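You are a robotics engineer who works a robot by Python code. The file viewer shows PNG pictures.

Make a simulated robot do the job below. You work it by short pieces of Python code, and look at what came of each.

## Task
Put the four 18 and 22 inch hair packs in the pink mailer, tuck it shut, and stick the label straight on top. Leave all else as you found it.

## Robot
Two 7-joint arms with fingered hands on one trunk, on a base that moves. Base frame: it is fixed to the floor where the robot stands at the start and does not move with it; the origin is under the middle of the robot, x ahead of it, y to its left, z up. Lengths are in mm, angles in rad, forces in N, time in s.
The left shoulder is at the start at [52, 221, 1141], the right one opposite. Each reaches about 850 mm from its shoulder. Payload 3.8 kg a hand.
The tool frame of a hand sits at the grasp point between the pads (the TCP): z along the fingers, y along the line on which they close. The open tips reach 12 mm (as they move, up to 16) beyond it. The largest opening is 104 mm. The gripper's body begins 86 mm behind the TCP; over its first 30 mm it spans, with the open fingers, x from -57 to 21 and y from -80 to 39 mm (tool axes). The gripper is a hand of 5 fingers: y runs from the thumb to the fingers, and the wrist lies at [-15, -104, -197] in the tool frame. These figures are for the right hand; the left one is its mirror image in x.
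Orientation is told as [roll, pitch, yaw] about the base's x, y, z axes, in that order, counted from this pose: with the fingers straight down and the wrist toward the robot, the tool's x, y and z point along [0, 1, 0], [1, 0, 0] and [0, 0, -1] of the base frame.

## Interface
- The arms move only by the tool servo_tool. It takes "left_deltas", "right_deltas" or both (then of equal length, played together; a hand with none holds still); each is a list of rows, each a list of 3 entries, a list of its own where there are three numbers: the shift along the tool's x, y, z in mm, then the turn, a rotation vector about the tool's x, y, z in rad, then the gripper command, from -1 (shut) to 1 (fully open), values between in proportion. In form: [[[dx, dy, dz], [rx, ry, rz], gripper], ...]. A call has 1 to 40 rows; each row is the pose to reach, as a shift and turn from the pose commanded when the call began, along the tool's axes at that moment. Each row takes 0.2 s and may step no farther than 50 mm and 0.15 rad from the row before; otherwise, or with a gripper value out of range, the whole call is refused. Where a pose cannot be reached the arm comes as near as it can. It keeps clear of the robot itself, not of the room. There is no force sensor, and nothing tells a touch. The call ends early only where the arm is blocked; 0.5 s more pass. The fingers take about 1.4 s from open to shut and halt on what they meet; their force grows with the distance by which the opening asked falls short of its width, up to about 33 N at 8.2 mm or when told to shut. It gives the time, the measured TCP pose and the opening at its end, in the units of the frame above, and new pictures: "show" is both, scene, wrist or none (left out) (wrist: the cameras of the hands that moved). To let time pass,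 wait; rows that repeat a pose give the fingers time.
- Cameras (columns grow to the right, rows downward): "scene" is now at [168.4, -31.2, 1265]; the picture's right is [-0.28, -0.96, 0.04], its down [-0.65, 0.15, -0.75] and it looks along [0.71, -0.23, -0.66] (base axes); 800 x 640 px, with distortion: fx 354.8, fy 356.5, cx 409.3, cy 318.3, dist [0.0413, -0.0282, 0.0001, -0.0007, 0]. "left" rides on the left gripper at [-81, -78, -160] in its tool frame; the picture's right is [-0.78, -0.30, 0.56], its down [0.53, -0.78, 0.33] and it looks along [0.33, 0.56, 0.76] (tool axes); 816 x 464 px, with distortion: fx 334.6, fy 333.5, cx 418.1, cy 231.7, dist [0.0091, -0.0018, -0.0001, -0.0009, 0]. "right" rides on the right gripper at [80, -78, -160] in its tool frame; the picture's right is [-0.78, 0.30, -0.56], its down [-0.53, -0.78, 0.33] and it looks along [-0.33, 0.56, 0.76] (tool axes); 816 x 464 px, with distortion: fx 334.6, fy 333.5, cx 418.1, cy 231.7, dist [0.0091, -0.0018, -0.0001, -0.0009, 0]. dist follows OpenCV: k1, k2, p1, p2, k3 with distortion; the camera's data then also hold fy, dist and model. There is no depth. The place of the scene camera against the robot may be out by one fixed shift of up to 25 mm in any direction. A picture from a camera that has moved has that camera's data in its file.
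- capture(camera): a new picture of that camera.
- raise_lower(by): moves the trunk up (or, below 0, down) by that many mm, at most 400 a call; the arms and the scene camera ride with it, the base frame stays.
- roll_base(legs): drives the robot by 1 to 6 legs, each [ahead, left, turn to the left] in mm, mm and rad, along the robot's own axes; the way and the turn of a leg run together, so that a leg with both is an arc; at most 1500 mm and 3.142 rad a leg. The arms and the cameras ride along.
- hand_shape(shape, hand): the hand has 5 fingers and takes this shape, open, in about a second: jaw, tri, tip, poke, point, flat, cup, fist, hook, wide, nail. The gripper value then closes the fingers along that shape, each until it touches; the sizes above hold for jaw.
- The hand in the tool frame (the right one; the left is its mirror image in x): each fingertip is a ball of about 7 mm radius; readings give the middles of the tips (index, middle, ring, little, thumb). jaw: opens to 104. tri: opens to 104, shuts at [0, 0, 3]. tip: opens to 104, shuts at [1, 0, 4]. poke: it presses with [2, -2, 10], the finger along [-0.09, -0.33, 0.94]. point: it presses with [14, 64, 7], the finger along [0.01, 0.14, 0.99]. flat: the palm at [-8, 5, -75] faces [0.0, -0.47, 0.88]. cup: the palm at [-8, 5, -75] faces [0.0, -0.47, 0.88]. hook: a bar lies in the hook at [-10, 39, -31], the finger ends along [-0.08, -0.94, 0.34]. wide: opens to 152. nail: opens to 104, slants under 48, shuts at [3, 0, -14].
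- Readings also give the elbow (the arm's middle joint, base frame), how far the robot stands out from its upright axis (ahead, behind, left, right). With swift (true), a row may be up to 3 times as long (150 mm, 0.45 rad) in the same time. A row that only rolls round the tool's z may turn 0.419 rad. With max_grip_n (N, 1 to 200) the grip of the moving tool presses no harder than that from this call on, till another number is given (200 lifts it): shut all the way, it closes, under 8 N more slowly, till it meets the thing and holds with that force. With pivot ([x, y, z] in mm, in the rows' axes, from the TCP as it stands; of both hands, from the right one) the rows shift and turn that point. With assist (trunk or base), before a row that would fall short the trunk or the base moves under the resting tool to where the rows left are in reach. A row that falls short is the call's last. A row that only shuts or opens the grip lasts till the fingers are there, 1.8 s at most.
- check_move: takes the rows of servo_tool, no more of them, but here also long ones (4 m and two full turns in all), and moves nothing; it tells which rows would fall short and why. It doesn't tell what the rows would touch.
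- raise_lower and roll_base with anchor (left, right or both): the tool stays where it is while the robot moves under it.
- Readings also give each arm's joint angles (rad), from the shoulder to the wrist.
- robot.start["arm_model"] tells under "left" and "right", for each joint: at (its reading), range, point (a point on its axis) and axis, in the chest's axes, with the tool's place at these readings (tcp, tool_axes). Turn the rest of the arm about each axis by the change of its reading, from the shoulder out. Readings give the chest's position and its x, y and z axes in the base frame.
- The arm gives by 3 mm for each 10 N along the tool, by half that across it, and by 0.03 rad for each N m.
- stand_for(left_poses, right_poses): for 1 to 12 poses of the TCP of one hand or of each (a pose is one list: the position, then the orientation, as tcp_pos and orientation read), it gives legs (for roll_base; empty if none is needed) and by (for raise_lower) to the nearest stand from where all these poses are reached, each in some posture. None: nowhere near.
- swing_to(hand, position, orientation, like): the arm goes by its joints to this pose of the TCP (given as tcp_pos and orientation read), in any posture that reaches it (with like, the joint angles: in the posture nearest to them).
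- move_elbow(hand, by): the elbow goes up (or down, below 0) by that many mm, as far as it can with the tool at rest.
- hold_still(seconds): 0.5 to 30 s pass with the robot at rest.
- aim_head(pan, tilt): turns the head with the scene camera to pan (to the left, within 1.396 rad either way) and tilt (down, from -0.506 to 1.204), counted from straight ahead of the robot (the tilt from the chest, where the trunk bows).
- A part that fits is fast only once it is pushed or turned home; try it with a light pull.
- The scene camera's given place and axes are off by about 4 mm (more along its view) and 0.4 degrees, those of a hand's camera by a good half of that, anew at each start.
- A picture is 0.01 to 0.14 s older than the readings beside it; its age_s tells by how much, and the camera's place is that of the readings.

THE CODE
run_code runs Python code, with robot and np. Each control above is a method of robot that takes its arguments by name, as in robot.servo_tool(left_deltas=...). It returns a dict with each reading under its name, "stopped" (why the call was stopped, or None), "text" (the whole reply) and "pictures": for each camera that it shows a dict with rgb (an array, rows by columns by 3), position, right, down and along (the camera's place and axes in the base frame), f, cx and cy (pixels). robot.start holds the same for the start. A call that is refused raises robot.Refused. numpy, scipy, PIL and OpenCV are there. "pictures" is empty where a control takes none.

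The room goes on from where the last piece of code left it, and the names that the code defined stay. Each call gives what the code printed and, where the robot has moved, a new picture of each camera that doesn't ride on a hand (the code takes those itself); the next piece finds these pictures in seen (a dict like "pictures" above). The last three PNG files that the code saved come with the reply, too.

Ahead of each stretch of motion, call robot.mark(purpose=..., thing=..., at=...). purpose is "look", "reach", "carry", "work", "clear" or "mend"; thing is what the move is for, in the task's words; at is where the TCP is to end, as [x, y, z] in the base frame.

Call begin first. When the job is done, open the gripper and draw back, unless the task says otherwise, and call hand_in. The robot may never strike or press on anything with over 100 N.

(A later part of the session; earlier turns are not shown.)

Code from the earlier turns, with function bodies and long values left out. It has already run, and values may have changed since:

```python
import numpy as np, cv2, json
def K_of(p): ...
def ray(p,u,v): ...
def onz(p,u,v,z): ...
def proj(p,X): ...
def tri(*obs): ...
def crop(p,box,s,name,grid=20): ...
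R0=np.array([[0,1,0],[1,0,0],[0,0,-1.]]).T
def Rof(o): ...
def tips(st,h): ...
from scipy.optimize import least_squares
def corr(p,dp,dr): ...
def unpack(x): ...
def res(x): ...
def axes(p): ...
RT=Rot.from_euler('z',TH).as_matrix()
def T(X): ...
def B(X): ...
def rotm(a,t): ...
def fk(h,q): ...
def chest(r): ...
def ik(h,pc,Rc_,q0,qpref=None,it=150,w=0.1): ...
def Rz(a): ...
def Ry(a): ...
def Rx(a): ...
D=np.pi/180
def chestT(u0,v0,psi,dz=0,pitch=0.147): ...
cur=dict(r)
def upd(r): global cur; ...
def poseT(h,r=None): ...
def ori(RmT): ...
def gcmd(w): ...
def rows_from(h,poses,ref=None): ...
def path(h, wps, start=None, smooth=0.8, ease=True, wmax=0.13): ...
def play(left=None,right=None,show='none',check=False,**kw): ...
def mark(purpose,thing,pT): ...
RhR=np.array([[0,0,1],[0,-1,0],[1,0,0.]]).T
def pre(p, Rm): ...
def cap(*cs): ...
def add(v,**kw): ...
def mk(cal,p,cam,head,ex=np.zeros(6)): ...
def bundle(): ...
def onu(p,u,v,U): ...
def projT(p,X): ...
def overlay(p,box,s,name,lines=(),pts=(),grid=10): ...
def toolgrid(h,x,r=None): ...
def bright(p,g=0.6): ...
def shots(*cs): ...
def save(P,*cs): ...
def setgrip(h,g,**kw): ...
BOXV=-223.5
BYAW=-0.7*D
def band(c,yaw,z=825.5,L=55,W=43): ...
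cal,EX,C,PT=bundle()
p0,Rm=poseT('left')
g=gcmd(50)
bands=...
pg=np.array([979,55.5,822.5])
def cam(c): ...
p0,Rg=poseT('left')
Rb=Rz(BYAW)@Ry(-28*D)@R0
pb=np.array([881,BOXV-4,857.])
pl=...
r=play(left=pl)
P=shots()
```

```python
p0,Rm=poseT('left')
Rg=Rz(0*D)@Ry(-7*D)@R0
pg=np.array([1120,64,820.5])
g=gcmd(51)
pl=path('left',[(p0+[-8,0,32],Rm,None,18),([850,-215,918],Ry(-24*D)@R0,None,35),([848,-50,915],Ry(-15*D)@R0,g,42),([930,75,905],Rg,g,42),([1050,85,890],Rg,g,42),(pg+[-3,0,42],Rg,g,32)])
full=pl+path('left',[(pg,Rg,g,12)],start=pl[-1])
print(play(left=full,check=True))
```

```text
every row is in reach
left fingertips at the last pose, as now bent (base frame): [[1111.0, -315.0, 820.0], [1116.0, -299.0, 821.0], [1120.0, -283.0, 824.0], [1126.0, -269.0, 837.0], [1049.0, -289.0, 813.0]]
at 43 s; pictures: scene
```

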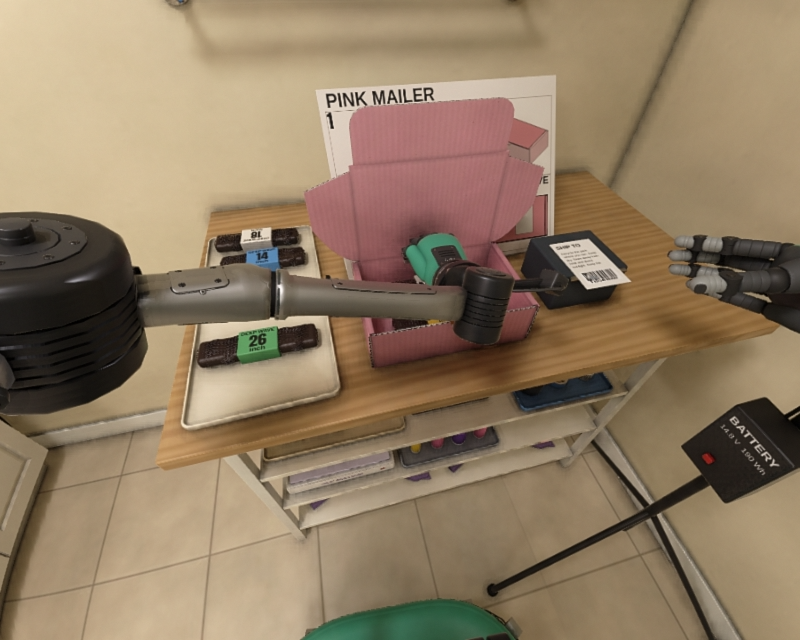

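```python
mark('reach','the second 18 inch hair pack',pg)
pl=path('left',[(p0+[-8,0,32],Rm,None,18),([850,-215,918],Ry(-24*D)@R0,None,35),([845,-20,915],Ry(-15*D)@R0,g,42),([930,75,905],Rg,g,42),([1050,85,890],Rg,g,42),(pg+[-3,0,42],Rg,g,32)])
play(left=pl)
P=shots(); print(poseT('left')[0])
bands=[band((1047,57),1.5,826,55,44.5),band((1121,67),0,826,55,44.5)]
overlay(bright(P['left']),(280,120,640,460),3,'a.png',bands,grid=20); save(P,'left','right')
```

```text
left 18 rows; at [1115.7   65.6  861.6] err [-1.3  1.6 -0.9] rot err 0.003 open 50.6 elbow [ 680.4  184.3 1103.3] q [1.595, 0.229, -1.693, 0.534, -1.941, 0.716, -2.496]
[1115.7   65.6  861.6]
at 48 s; pictures: scene, a.png, left.png, right.png
```

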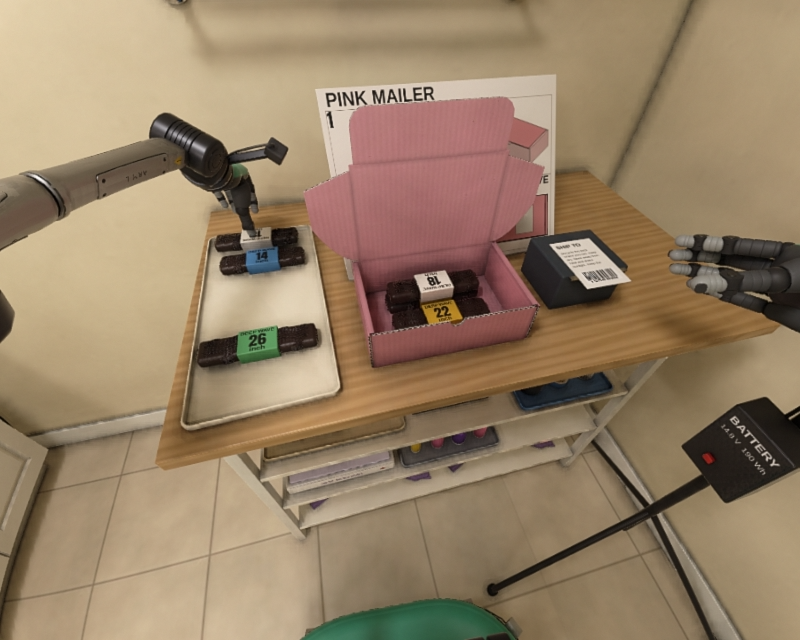

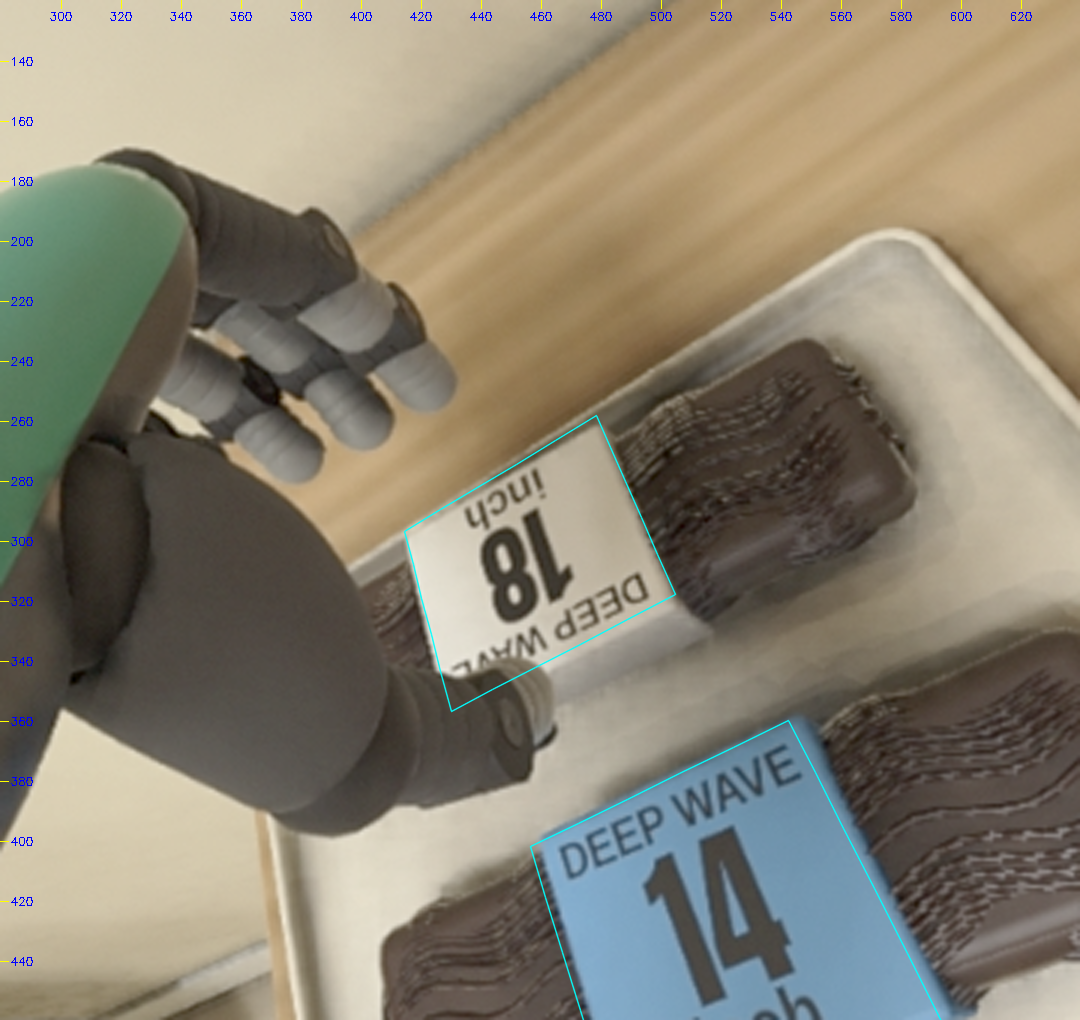

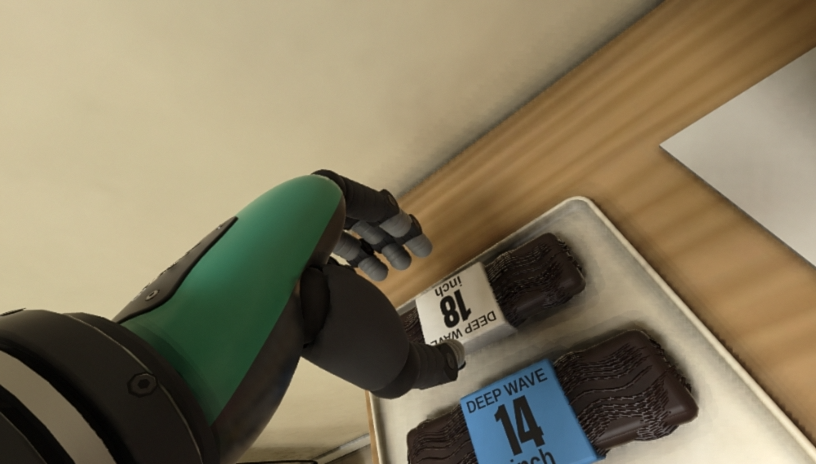

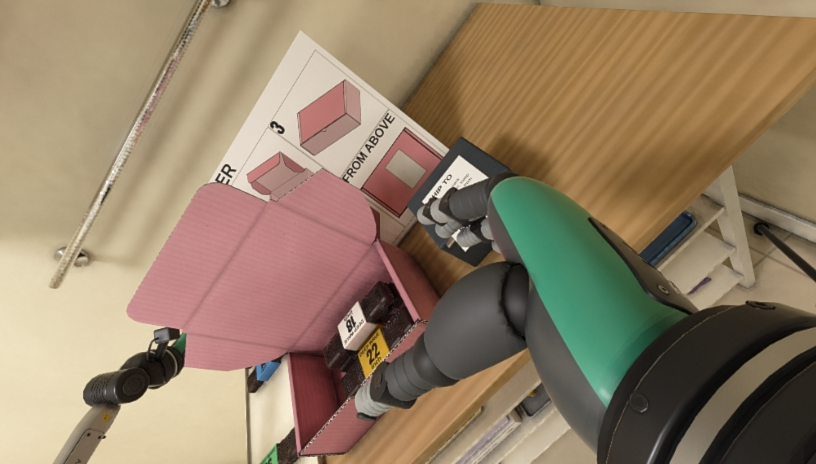

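```python
print('pack3 in box',[T(onz(P['scene'],u,v,849.5)) for u,v in [(414,275),(446,270),(454,287),(420,293)]])
pg=np.array([1119.5,63.5,821])
play(left=path('left',[(pg,Rg,g,12)]))
setgrip('left',-1,max_grip_n=10)
P=shots('left'); crop(bright(P['left']),(280,100,680,440),3,'a.png',20)
```

```text
pack3 in box [array([ 905.9, -196. ,  849.5]), array([ 905.9, -252.3,  849.5]), array([ 862.3, -251.4,  849.5]), array([ 861.5, -193.9,  849.5])]
left 6 rows; at [1118.5   61.5  830.1] err [-1.  -2.   9.1] rot err 0.004 open 50.6 elbow [ 675.9  136.7 1081.2] q [1.517, 0.066, -1.635, 0.23, -1.866, 0.632, -2.677]
left opening 39.4 [[-5.8, 26.1, 3.9], [11.2, 27.1, 4.4], [26.5, 24.2, 0.2], [42.3, 23.2, -11.9], [0.2, -29.2, 2.4]]
at 50 s; pictures: scene, a.png
```

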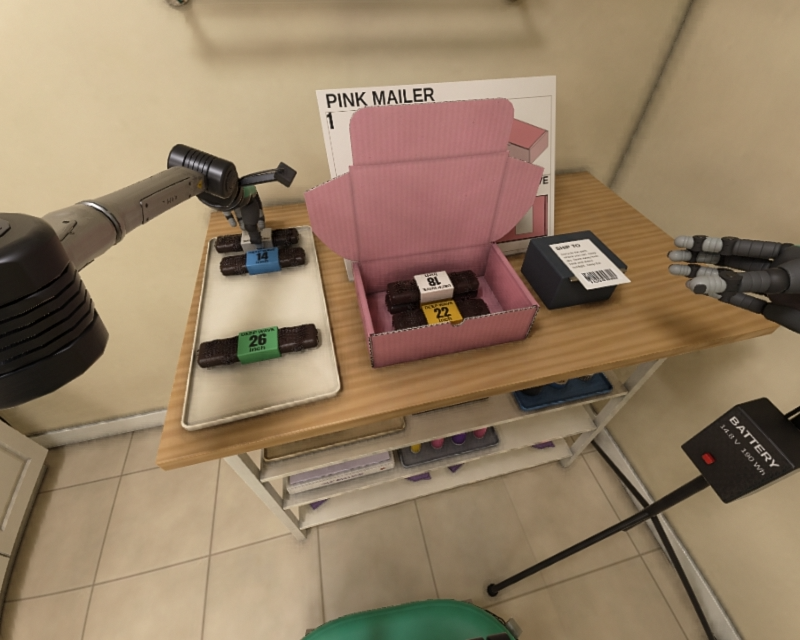

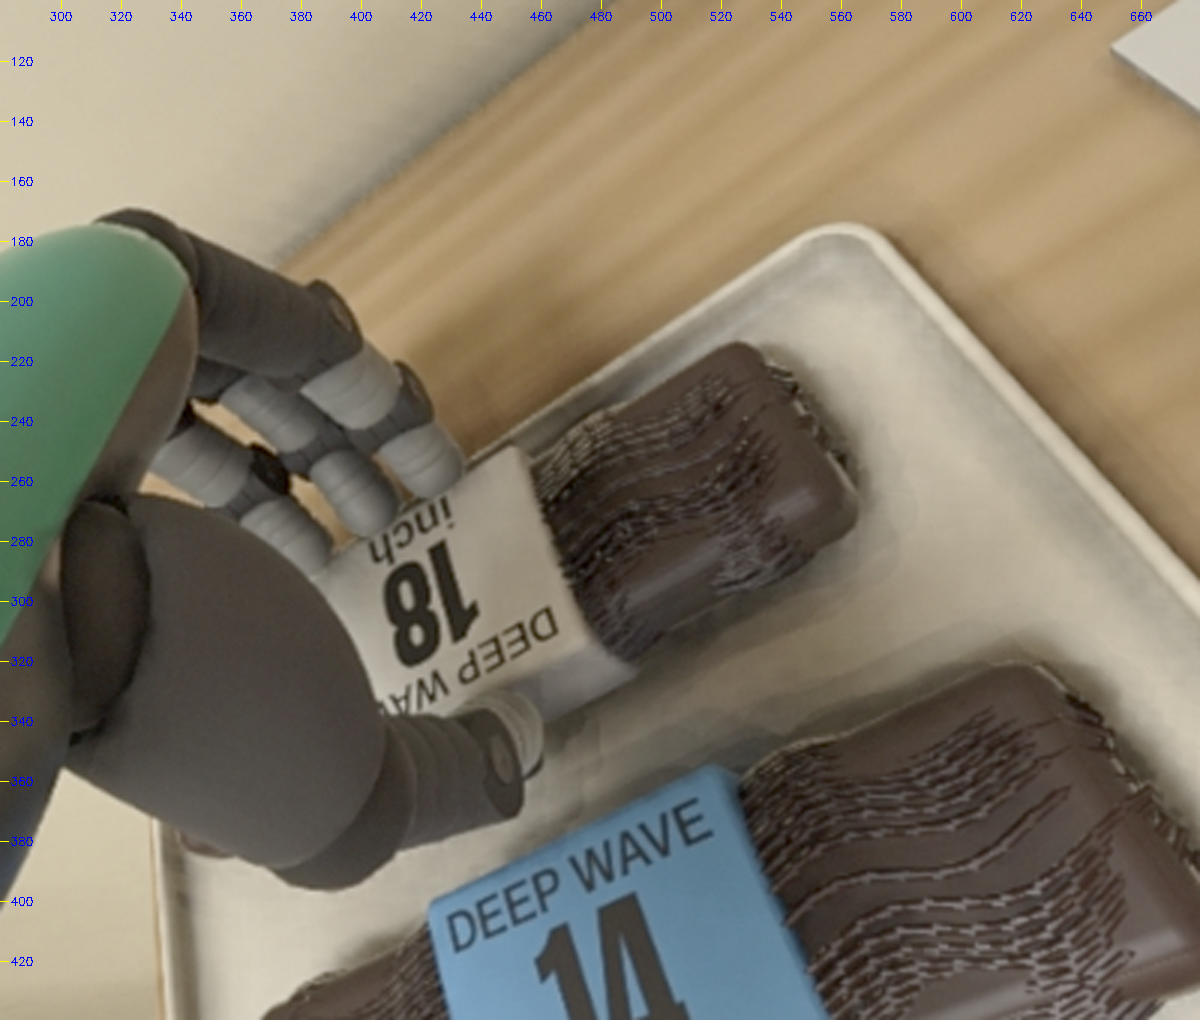

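```python
cam('left')
print(poseT('left'),cur['left_joint angles'],cur['chest position'],cur['trunk travel left (down, up)'])
print(robot.check_move(left_deltas=[[[0,0,0],[0,0,0],0],[[0,-1,9],[0,0,0],0]])['text'])
```

```text
(array([1118.7,   61.4,  829.9]), array([[ 0. ,  1. ,  0.1],
       [ 1. , -0. ,  0. ],
       [ 0. ,  0.1, -1. ]])) [1.517, 0.065, -1.637, 0.229, -1.868, 0.63, -2.676] [297.6, -142.3, 1147.4] [-220.0, 237.0]
every row is in reach
left fingertips at the last pose, as now bent (base frame): [[1103.0, -314.0, 820.0], [1109.0, -298.0, 820.0], [1111.0, -282.0, 824.0], [1113.0, -267.0, 835.0], [1053.0, -291.0, 814.0]]
at 50 s; pictures: scene
```

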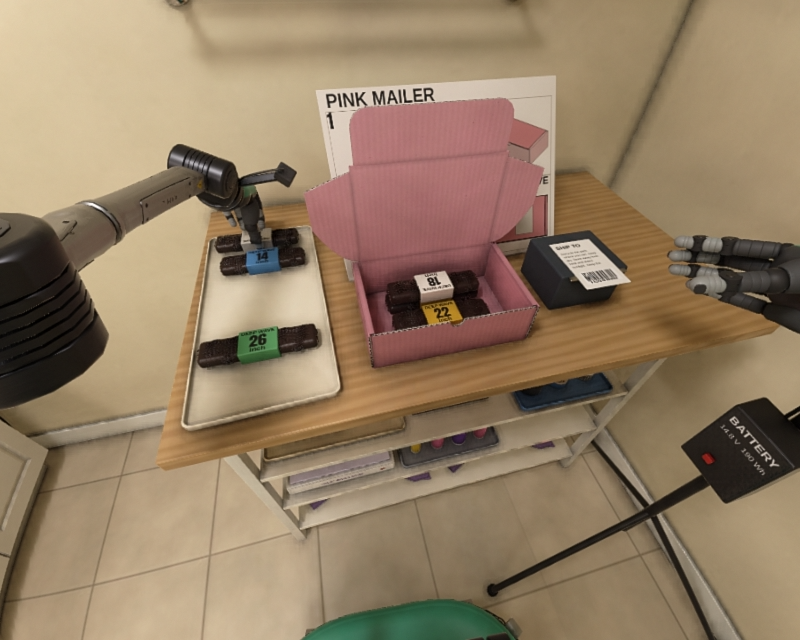

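```python
mark('mend','the second 18 inch hair pack',pg)
setgrip('left',gcmd(51))
r=upd(robot.raise_lower(by=-9.5))
cam('left'); print(poseT('left')[0],cur['left_joint angles'],cur['chest position'],poseT('right')[0])
if poseT('left')[0][2]<823.5:
    setgrip('left',-1,max_grip_n=10)
P=shots('left'); crop(bright(P['left']),(280,100,680,440),3,'a.png',20)
```

```text
left opening 50.5 [[-5.9, 33.8, 4.1], [11.0, 32.6, 3.8], [27.7, 32.7, 0.4], [41.9, 34.0, -11.7], [0.1, -33.9, 2.7]]
[1119.1   61.9  820. ] [1.562, 0.173, -1.733, 0.44, -1.904, 0.653, -2.51] [300.0, -144.2, 1136.7] [ 677.5 -425.7 1000.2]
left opening 40.7 [[-5.6, 26.8, 3.9], [10.5, 27.7, 3.6], [28.2, 28.1, -0.1], [43.2, 25.5, -11.6], [-1.2, -28.4, 3.1]]
at 54 s; pictures: scene, a.png
```

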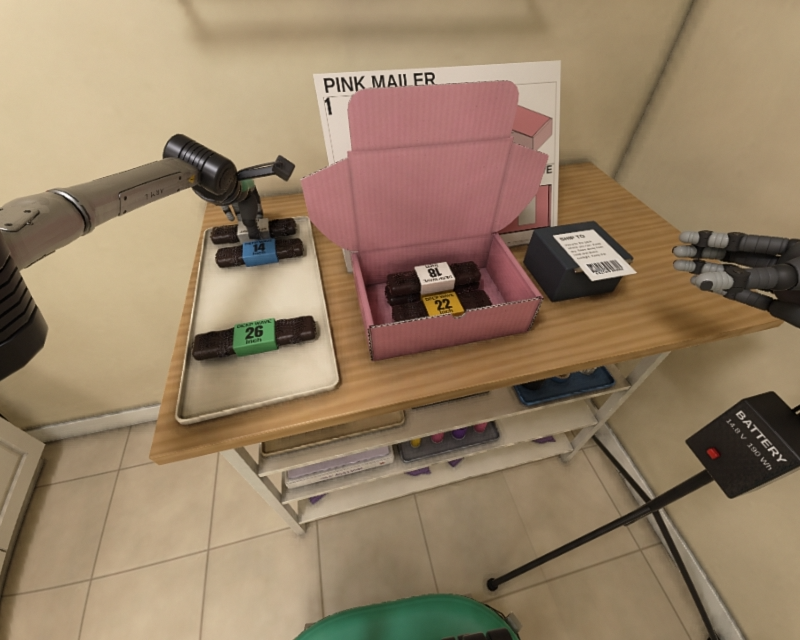

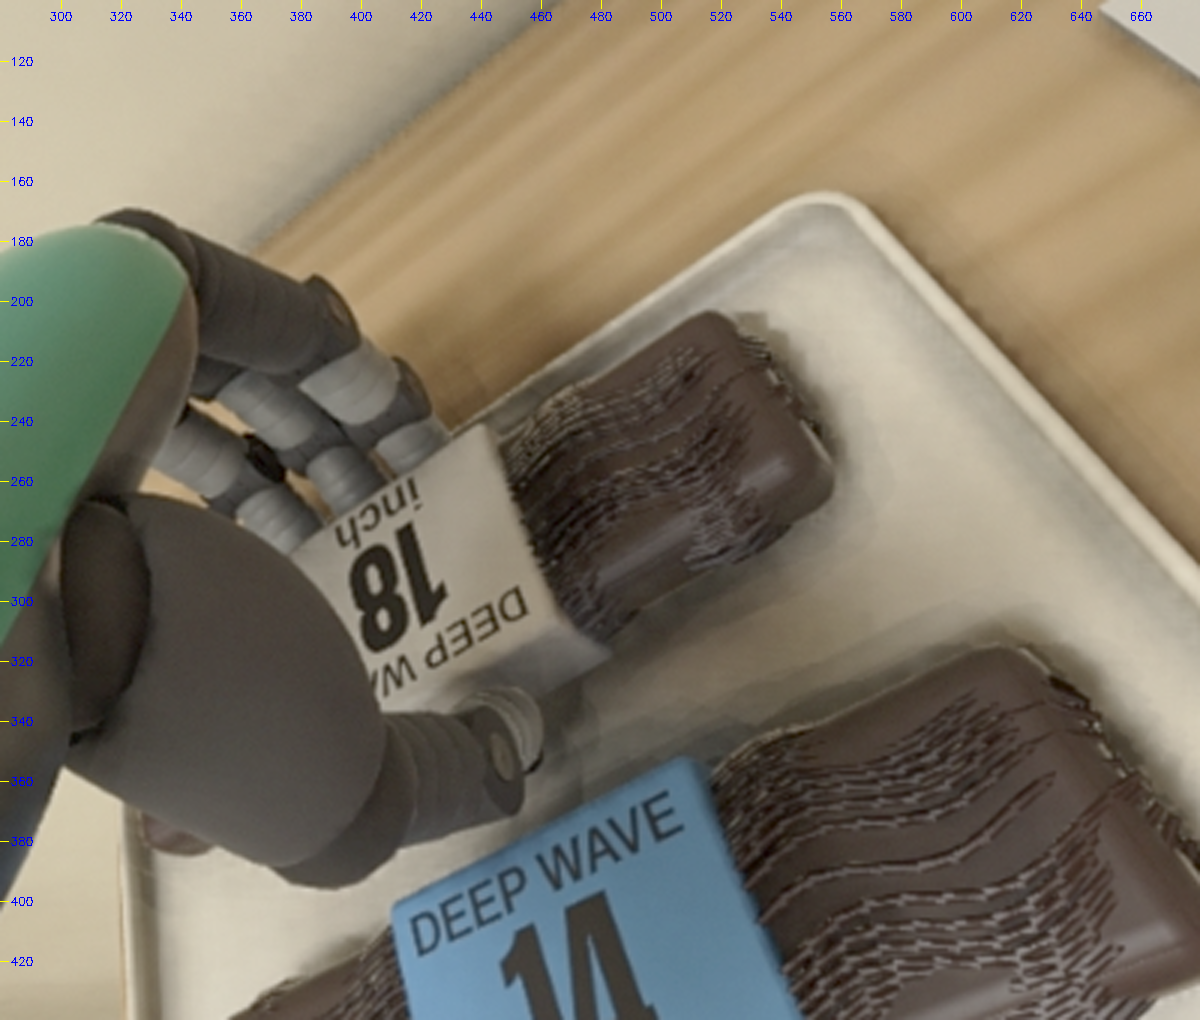

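```python
p0,Rg=poseT('left')
Rb=Rz(BYAW)@Ry(-8*D)@R0
pb=np.array([836,BOXV-6.5,857.])
mark('carry','the second 18 inch hair pack',pb)
pl=path('left',[(p0+[-4,0,38],Rg,-1,16),([1050,82,890],Rg,-1,36),([925,72,910],Rb,-1,42),([842,-15,920],Rb,-1,42),([837,BOXV-6.5,915],Rb,-1,40),(pb+[0,0,22],Rb,-1,25),(pb,Rb,-1,11)])
print(play(left=pl,check=True))
r=play(left=pl)
if not r['stopped'] and 35<r['left_opening']<44 and abs(poseT('left')[0][2]-pb[2])<4:
    mark('clear','the second 18 inch hair pack',[830,-200,940])
    setgrip('left',gcmd(52))
P=shots(); crop(bright(P['left']),(280,60,816,464),2,'a.png',20); crop(bright(P['right']),(250,230,450,460),4,'b.png',20)
```

```text
every row is in reach
left fingertips at the last pose, as now bent (base frame): [[743.0, -502.0, 859.0], [749.0, -486.0, 859.0], [754.0, -470.0, 863.0], [755.0, -454.0, 875.0], [693.0, -479.0, 853.0]]
left 21 rows; at [ 837.2 -229.9  859.3] err [1.2 0.1 2.3] rot err 0.007 open 38.9 elbow [ 674.   106.4 1103.1] q [1.655, -0.028, -1.756, 1.428, -2.41, 1.424, -1.438]
left opening 51.7 [[-6.5, 32.7, 3.5], [11.1, 33.1, 4.6], [28.4, 33.4, -0.5], [43.6, 35.1, -12.3], [-0.3, -35.6, 2.7]]
at 60 s; pictures: scene, a.png, b.png
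```

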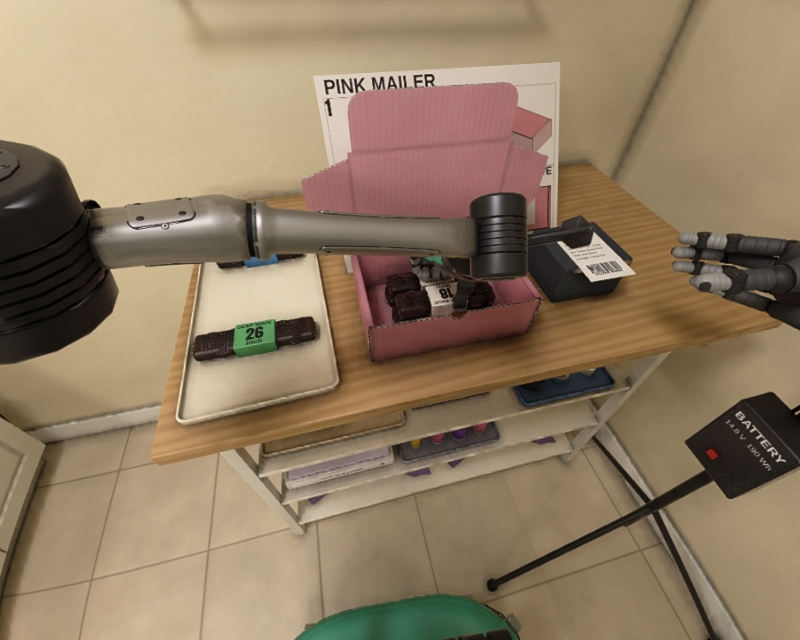

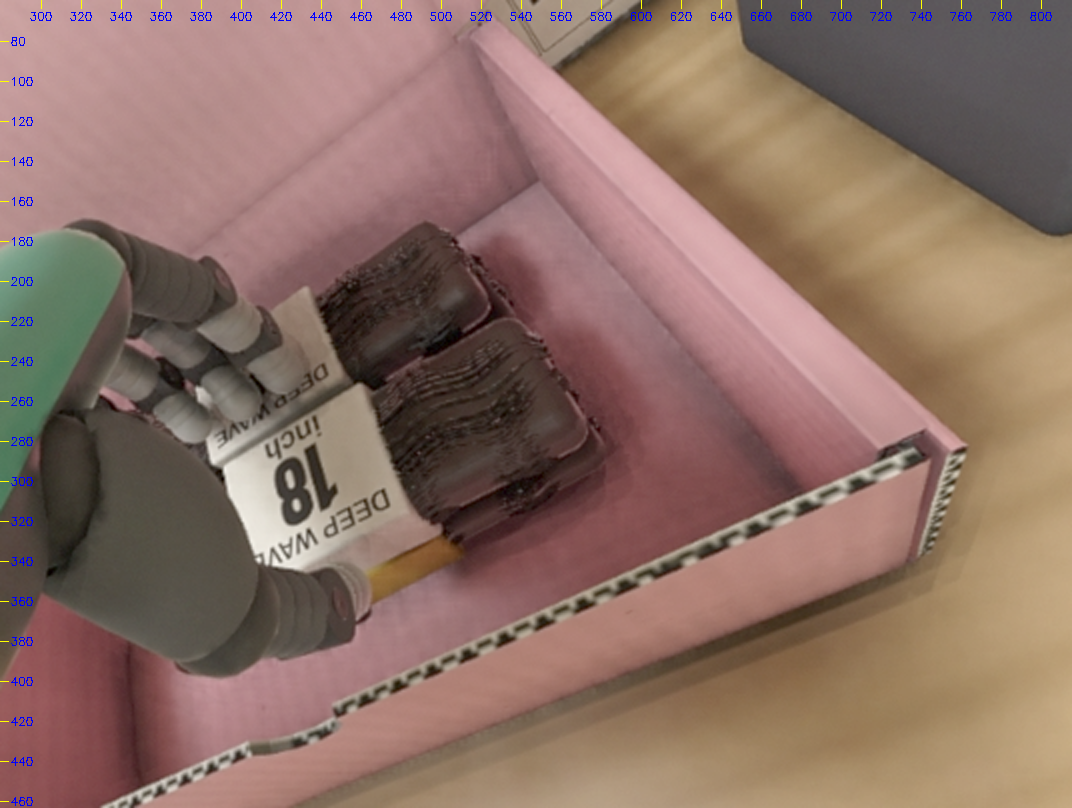

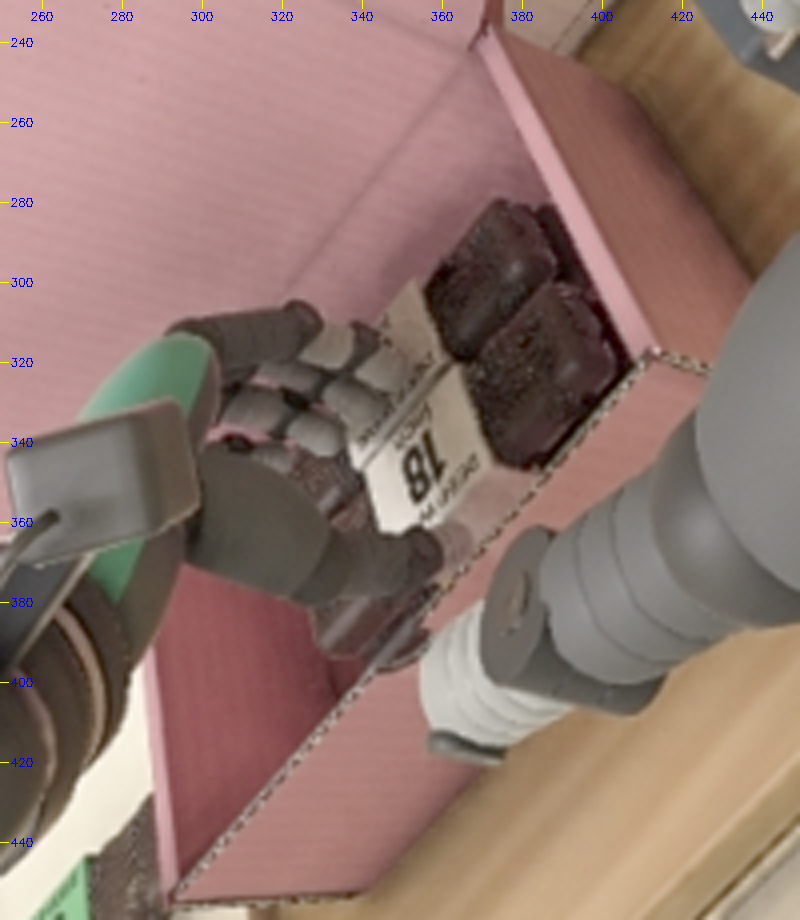

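```python
cam('left')
UL=930.5; VL=-109.3; VR=-336.3; ZH=876.
IDX={'right':np.array([6,59,3.]),'left':np.array([-6,59,3.])}
def tcp_for(tip,Rm,loc): return np.array(tip,float)-Rm@np.array(loc,float)
RwR=Ry(4*D)@Rz(55*D)@RhR
def wR(o,n,z=984): return tcp_for([UL-n,VR-o,z],RwR,IDX['right'])
p0,Rm=poseT('left')
Rs=Ry(-28*D)@R0
ps=np.array([879,-168,950.])
pl=path('left',[(p0+[0,0,30],Rm,None,16),([850,-200,925],Ry(-18*D)@R0,None,25),(ps+[-8,0,-3],Rs,None,22),(ps,Rs,None,8)])
pr_=path('right',[(wR(88,70,990),RwR,1,36),(wR(84,-26),RwR,1,32),(wR(50,-28),RwR,1,18)])
print(len(pl),len(pr_)); print(play(left=pl,right=pr_,check=True))
arc=[(wR(49*np.cos(a*D),49*np.sin(a*D)),RwR,1,12) for a in range(-10,116,12)]
print(play(right=pr_+path('right',arc,start=pr_[-1]),check=True))
cp,cR=chest(cur)
for p in [wR(88,70),wR(50,-28),wR(-20,45)]:
    q,ep,er,pts=ik('right',cR.T@(B(p)-cp),cR.T@RT@RwR,cur['right_joint angles']); print(p,q.round(2).tolist(),T(cp+cR@pts[3]),T(cp+cR@pts[5]))
```

```text
9 11
every row is in reach
left fingertips at the last pose, as now bent (base frame): [[806.0, -457.0, 963.0], [811.0, -441.0, 963.0], [815.0, -424.0, 966.0], [816.0, -409.0, 978.0], [750.0, -432.0, 932.0]]
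right fingertips at the last pose, as now bent (base frame): [[784.0, -672.0, 984.0], [784.0, -672.0, 967.0], [779.0, -674.0, 950.0], [762.0, -683.0, 936.0], [713.0, -578.0, 985.0]]
every row is in reach
right fingertips at the last pose, as now bent (base frame): [[735.0, -585.0, 984.0], [735.0, -585.0, 967.0], [731.0, -587.0, 950.0], [713.0, -596.0, 936.0], [664.0, -491.0, 985.0]]
[ 810.2 -392.9  981.5] [-0.12, 0.67, 0.35, 2.02, 1.63, -0.52, 0.76] [ 292.5 -449.2  909.8] [ 610.9 -494.6  980.4]
[ 908.2 -354.9  981.5] [0.31, 0.81, -0.13, 1.78, 1.44, -0.32, 1.0] [ 383.6 -478.5  934.1] [ 708.9 -456.6  980.4]
[ 835.2 -284.9  981.5] [0.01, 0.63, 0.04, 2.15, 0.93, -0.41, 1.35] [ 321.9 -435.5  894.1] [ 635.9 -386.6  980.4]
at 60 s; pictures: scene
```

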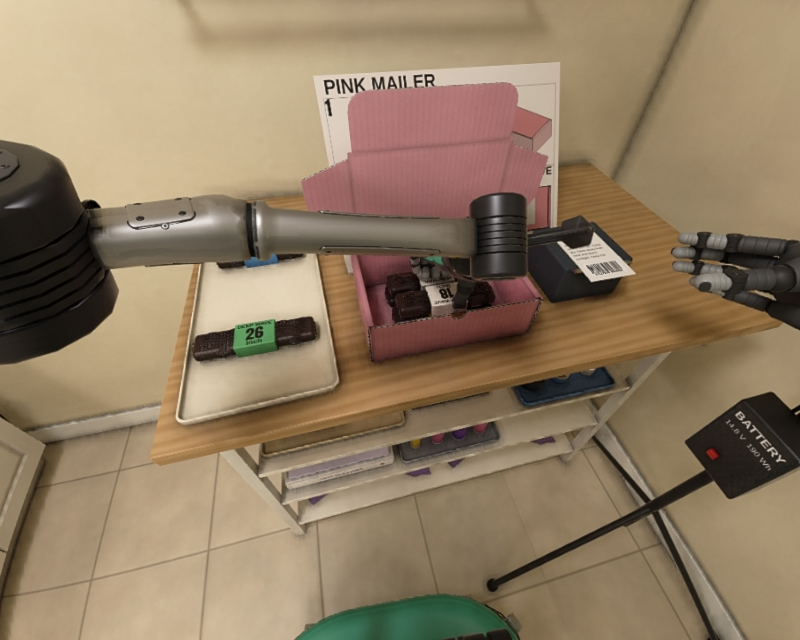

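```python
mark('reach','the right wing of the pink mailer',wR(50,-28))
play(left=pl,right=pr_)
P=shots(); save(P,'left','right')
```

```text
left 11 rows; at [ 878.5 -169.4  950.9] err [-0.5 -1.4  0.9] rot err 0.003 open 51.7 elbow [ 687.   164.5 1152.9] q [1.824, 0.171, -1.813, 1.723, -2.642, 1.532, -1.326]
right 11 rows; at [ 906.8 -355.7  980.7] err [-1.4 -0.8 -0.8] rot err 0.004 open 103.8 elbow [ 387.5 -437.5  901. ] q [0.295, 0.613, 0.028, 1.784, 1.337, -0.499, 0.935]
at 62 s; pictures: scene, left.png, right.png
```

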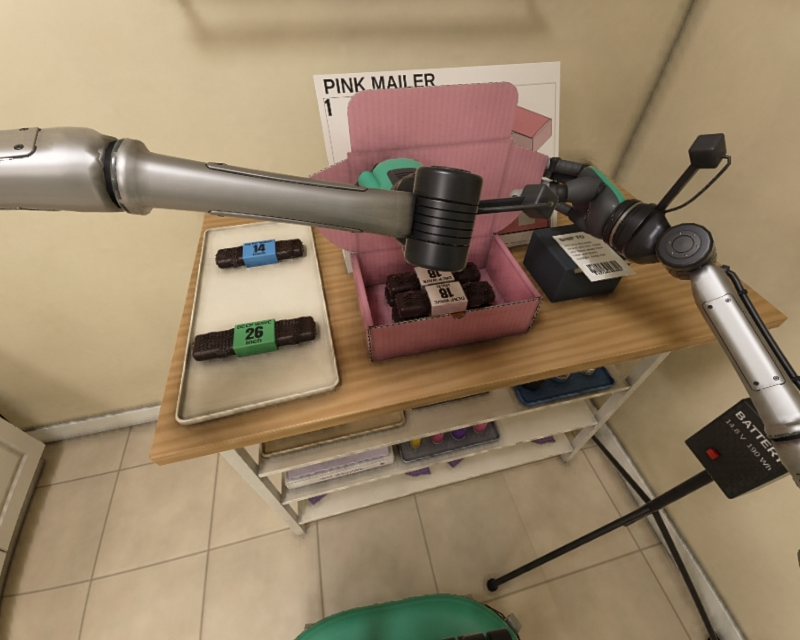

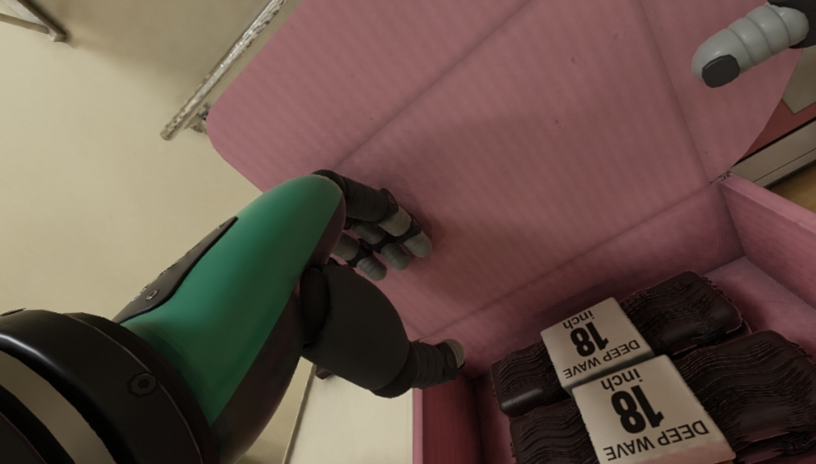

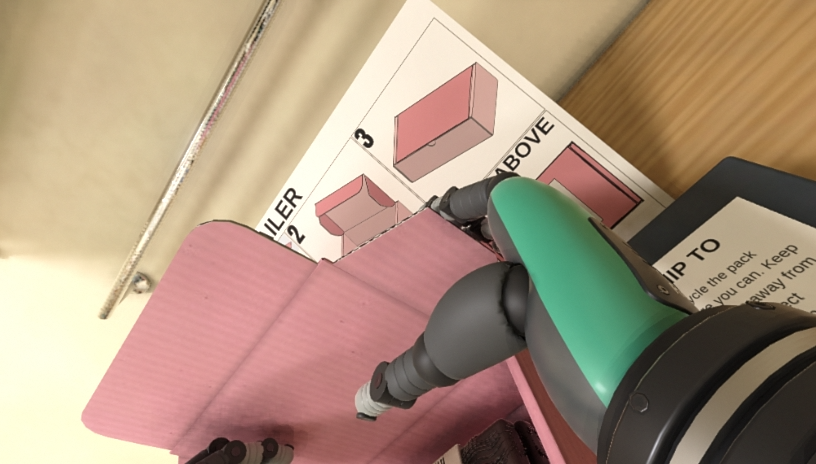

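```python
BOX=dict(u=930.3,v=-222.8,yaw=-0.5*D)
WING=[(3,0),(5,15),(11,29),(33,49),(63,63),(124,63),(146.5,0)]
def boxX(X,b=None):
    b=b or BOX; return np.array(X,float)@Rz(b['yaw']).T+[b['u'],b['v'],0]
def lidax(al): return np.array([-np.cos(al*D),0,np.sin(al*D)]),np.array([-np.sin(al*D),0,-np.cos(al*D)])
def lidpt(al,s,n,v,b=None):
    es,en=lidax(al); return boxX(np.array([0,v,ZH])+s*es+n*en,b)
def wingpt(al,be,side,s,w,b=None): return lidpt(al,s,w*np.sin(be*D),side*(113.3+w*np.cos(be*D)),b)
def flappt(al,ga,w,v,b=None): return lidpt(al,153+w*np.cos(ga*D),w*np.sin(ga*D),v,b)
def model(al=90,bl=0,br=0,ga=0,b=None):
    ls=[[lidpt(al,s,0,v,b) for s,v in [(0,113),(153,113),(153,-113),(0,-113),(0,113)]]]
    for side,be in((1,bl),(-1,br)): ls.append([wingpt(al,be,side,s,w,b) for s,w in WING])
    ls.append([flappt(al,ga,w,v,b) for w,v in [(0,110),(50,110),(62,105),(67,93),(67,-93),(62,-105),(50,-110),(0,-110)]])
    ls.append((boxX([[0,123,874.5],[-158.5,123,874.5],[-158.5,-123,874.5],[0,-123,874.5]],b),(255,255,0)))
    ls.append((boxX([[-158.5,123,874.5],[-158.5,123,801],[-158.5,-123,801],[-158.5,-123,874.5]],b),(255,255,0)))
    return ls
mark('work','the right wing of the pink mailer',wR(-20,45))
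play(right=path('right',[(wR(50,-12),RwR,1,10),(wR(48,3),RwR,1,10),(wR(43,20),RwR,1,10),(wR(33,35),RwR,1,10)]))
P=shots()
overlay(P['right'],(60,150,560,464),2,'a.png',model(90,0,60,0),grid=20)
overlay(P['scene'],(280,60,660,380),3,'b.png',model(90,0,60,0),grid=20)
overlay(P['left'],(300,0,816,464),2,'c.png',model(90,0,60,0),grid=20)
```

```text
right 9 rows; at [ 845.9 -337.3  982.8] err [0.7 0.6 1.3] rot err 0.007 open 101.8 elbow [ 330.1 -435.8  894.2] q [0.044, 0.616, 0.154, 2.026, 1.288, -0.483, 1.009]
at 64 s; pictures: scene, a.png, b.png, c.png
```

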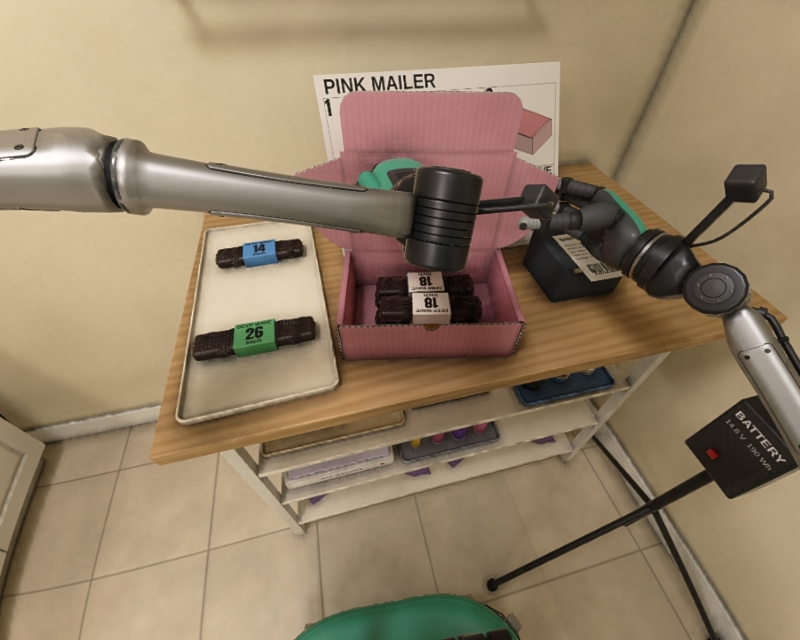

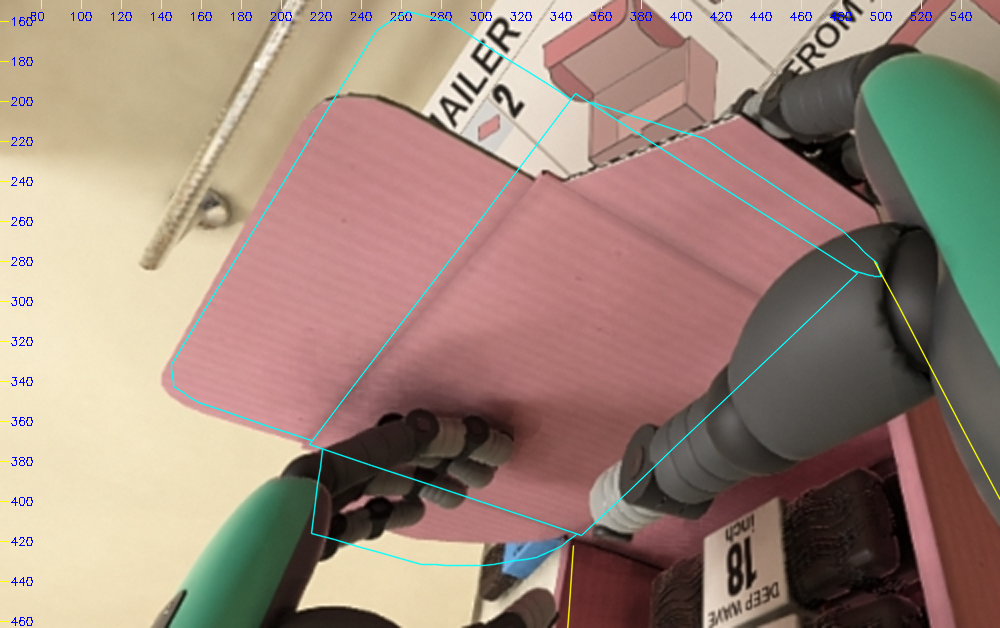

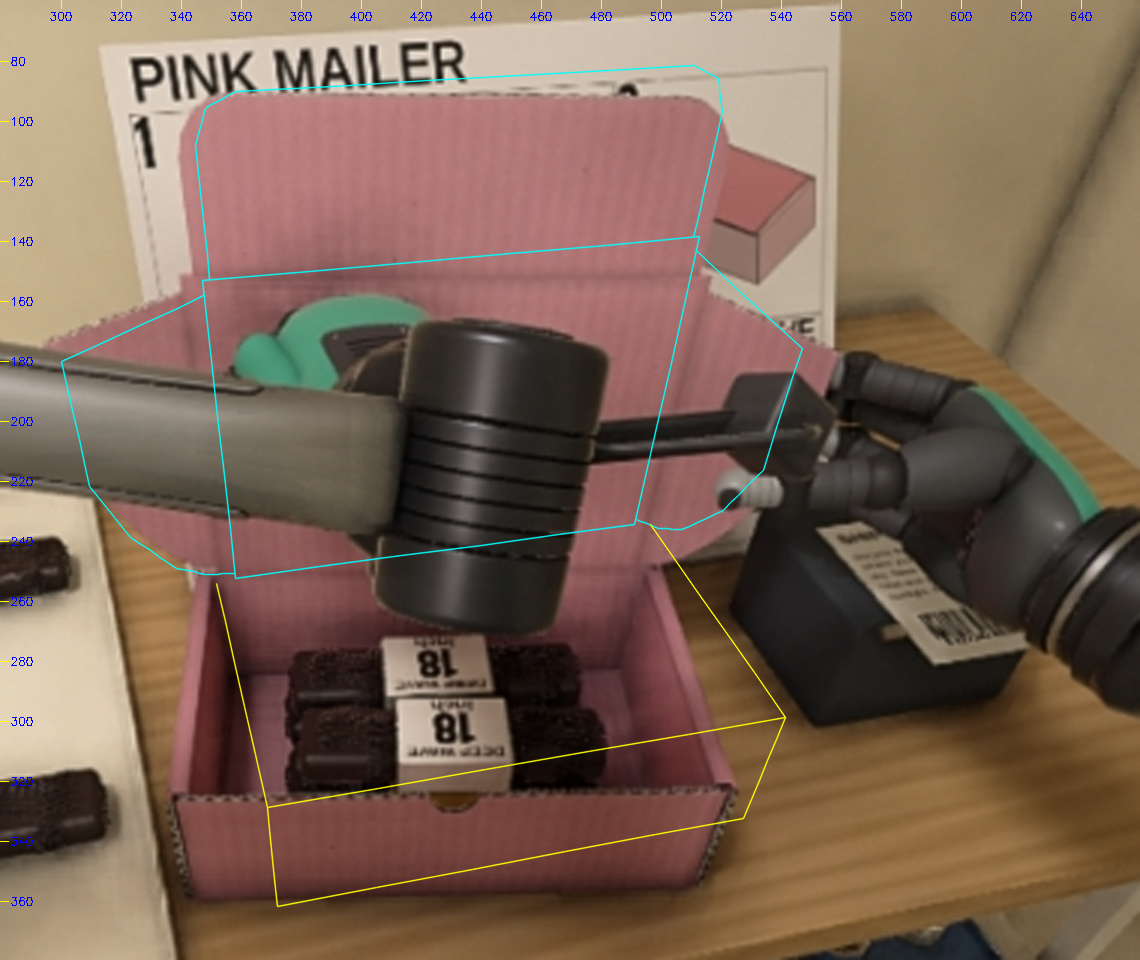

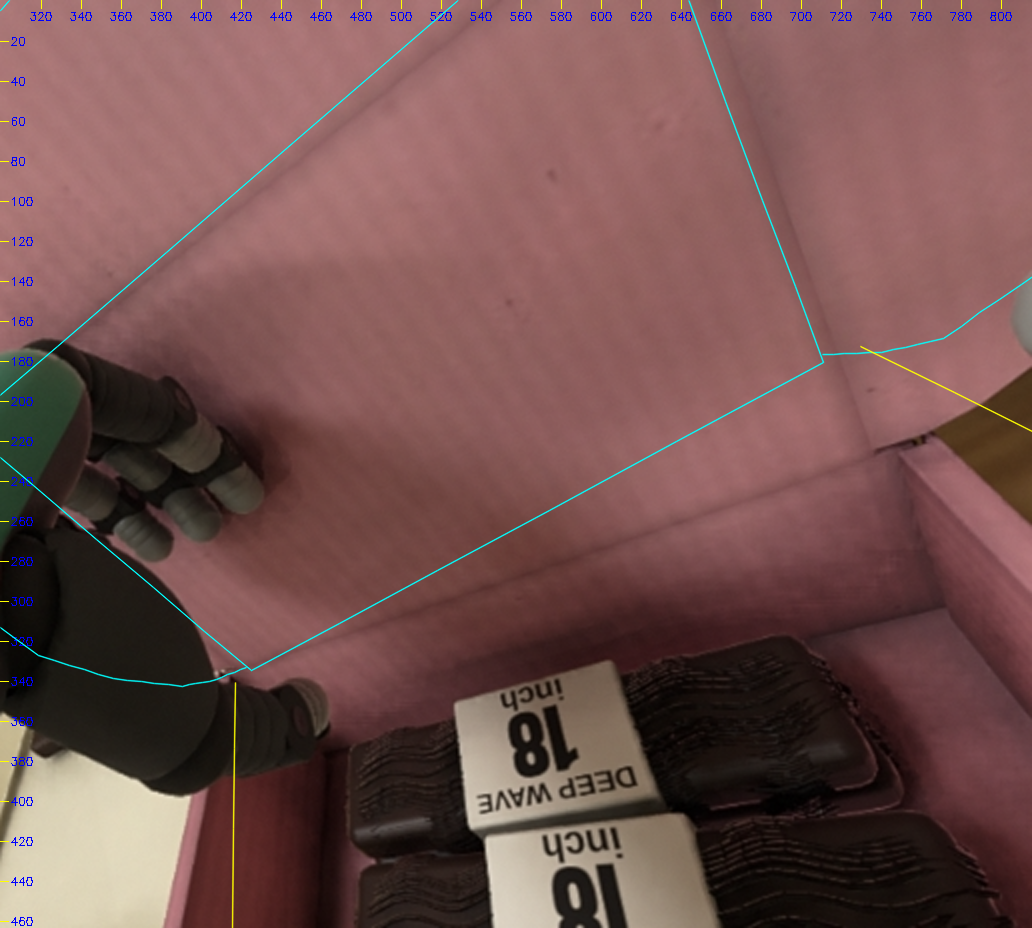

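```python
def feat(n,x):
    b=dict(u=x[0],v=x[1],yaw=x[2]*D); al,bl,br,ga=x[3:7]
    F={'FLb':lambda:boxX([-158.5,123.5,801],b),'FRb':lambda:boxX([-158.5,-123.5,801],b),'FLt':lambda:boxX([-158,122,874.5],b),'FRt':lambda:boxX([-158,-122,874.5],b),
    'lidL':lambda:lidpt(al,153,0,113,b),'lidR':lambda:lidpt(al,153,0,-113,b),'hL':lambda:lidpt(al,0,0,113,b),'hR':lambda:lidpt(al,0,0,-113,b),
    'wL':lambda:wingpt(al,bl,1,124,63,b),'wR':lambda:wingpt(al,br,-1,124,63,b),'wL2':lambda:wingpt(al,bl,1,63,63,b),'wR2':lambda:wingpt(al,br,-1,63,63,b),
    'fL':lambda:flappt(al,ga,62,105,b),'fR':lambda:flappt(al,ga,62,-105,b),'notch':lambda:boxX([-158,0,865],b)}
    return F[n]()
ST=np.array([930.3,-222.8,-0.5,90,0,0,0.])
def fit(P,pts,x0=None,sig=(30,30,20,30,60,60,60)):
    global ST,BOX
    x0=np.array(ST if x0 is None else x0,float)
    def f(x): return np.r_[np.concatenate([projT(P[c],feat(n,x))[0]-[u,v] for c,n,u,v in pts]),(x-x0)/np.array(sig)]
    s=least_squares(f,x0,loss='soft_l1'); ST=s.x; BOX=dict(u=ST[0],v=ST[1],yaw=ST[2]*D)
    print('u,v,yaw,lid,wingL,wingR,flap',ST); print('res',s.fun[:-7].reshape(-1,2).round(1).tolist())
def show(P,boxes=None):
    boxes=boxes or {'right':((60,100,620,464),2),'scene':((280,60,660,380),3),'left':((200,0,816,464),2)}
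    for c,(bx,s) in boxes.items(): overlay(P[c],bx,s,c+'_o.png',model(*ST[3:]),grid=20)
fit(P,[('scene','FLb',342.5,359.5),('scene','FLt',337,325),('scene','FRt',525,322),('scene','FRb',513.5,354.5),('scene','lidL',340,151),('scene','lidR',517,152),('scene','wR',558,177),('scene','wL',293.5,174),
 ('right','lidR',331,235),('right','wR',429,206),('right','lidL',211,374),('right','fR',222,199),('right','fL',143,345),('left','hR',737,224),('left','hL',414,334)])
show(P)
print('tray edge',[T(onz(P['scene'],u,v,812)) for u,v in [(339,380),(334,355),(311,222)]],'FL corner',feat('FLb',ST))
print(cur['right_fingertips'])
```

```text
u,v,yaw,lid,wingL,wingR,flap [ 914.7 -211.8  -12.    89.    -0.2    7.5    2.1]
res [[0.1, 0.6], [0.1, 1.5], [-2.2, 0.9], [-2.4, 1.7], [-0.8, 0.8], [-0.6, 0.1], [0.8, -0.2], [-0.2, -0.1], [0.5, 1.4], [-0.8, -0.1], [0.5, -0.7], [8.7, -3.7], [-1.6, 4.8], [0.0, -0.4], [3.1, -1.4]]
tray edge [array([746.1, -49.4, 812. ]), array([789.1, -47.5, 812. ]), array([1133.6,  -40.5,  812. ])] FL corner [785.4 -58.  801. ]
[[5.8, 58.7, 1.3], [-11.5, 58.6, 4.0], [-27.9, 58.6, -0.2], [-43.3, 56.8, -19.2], [0.0, -59.0, 2.4]]
at 64 s; pictures: right_o.png, scene_o.png, left_o.png
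```

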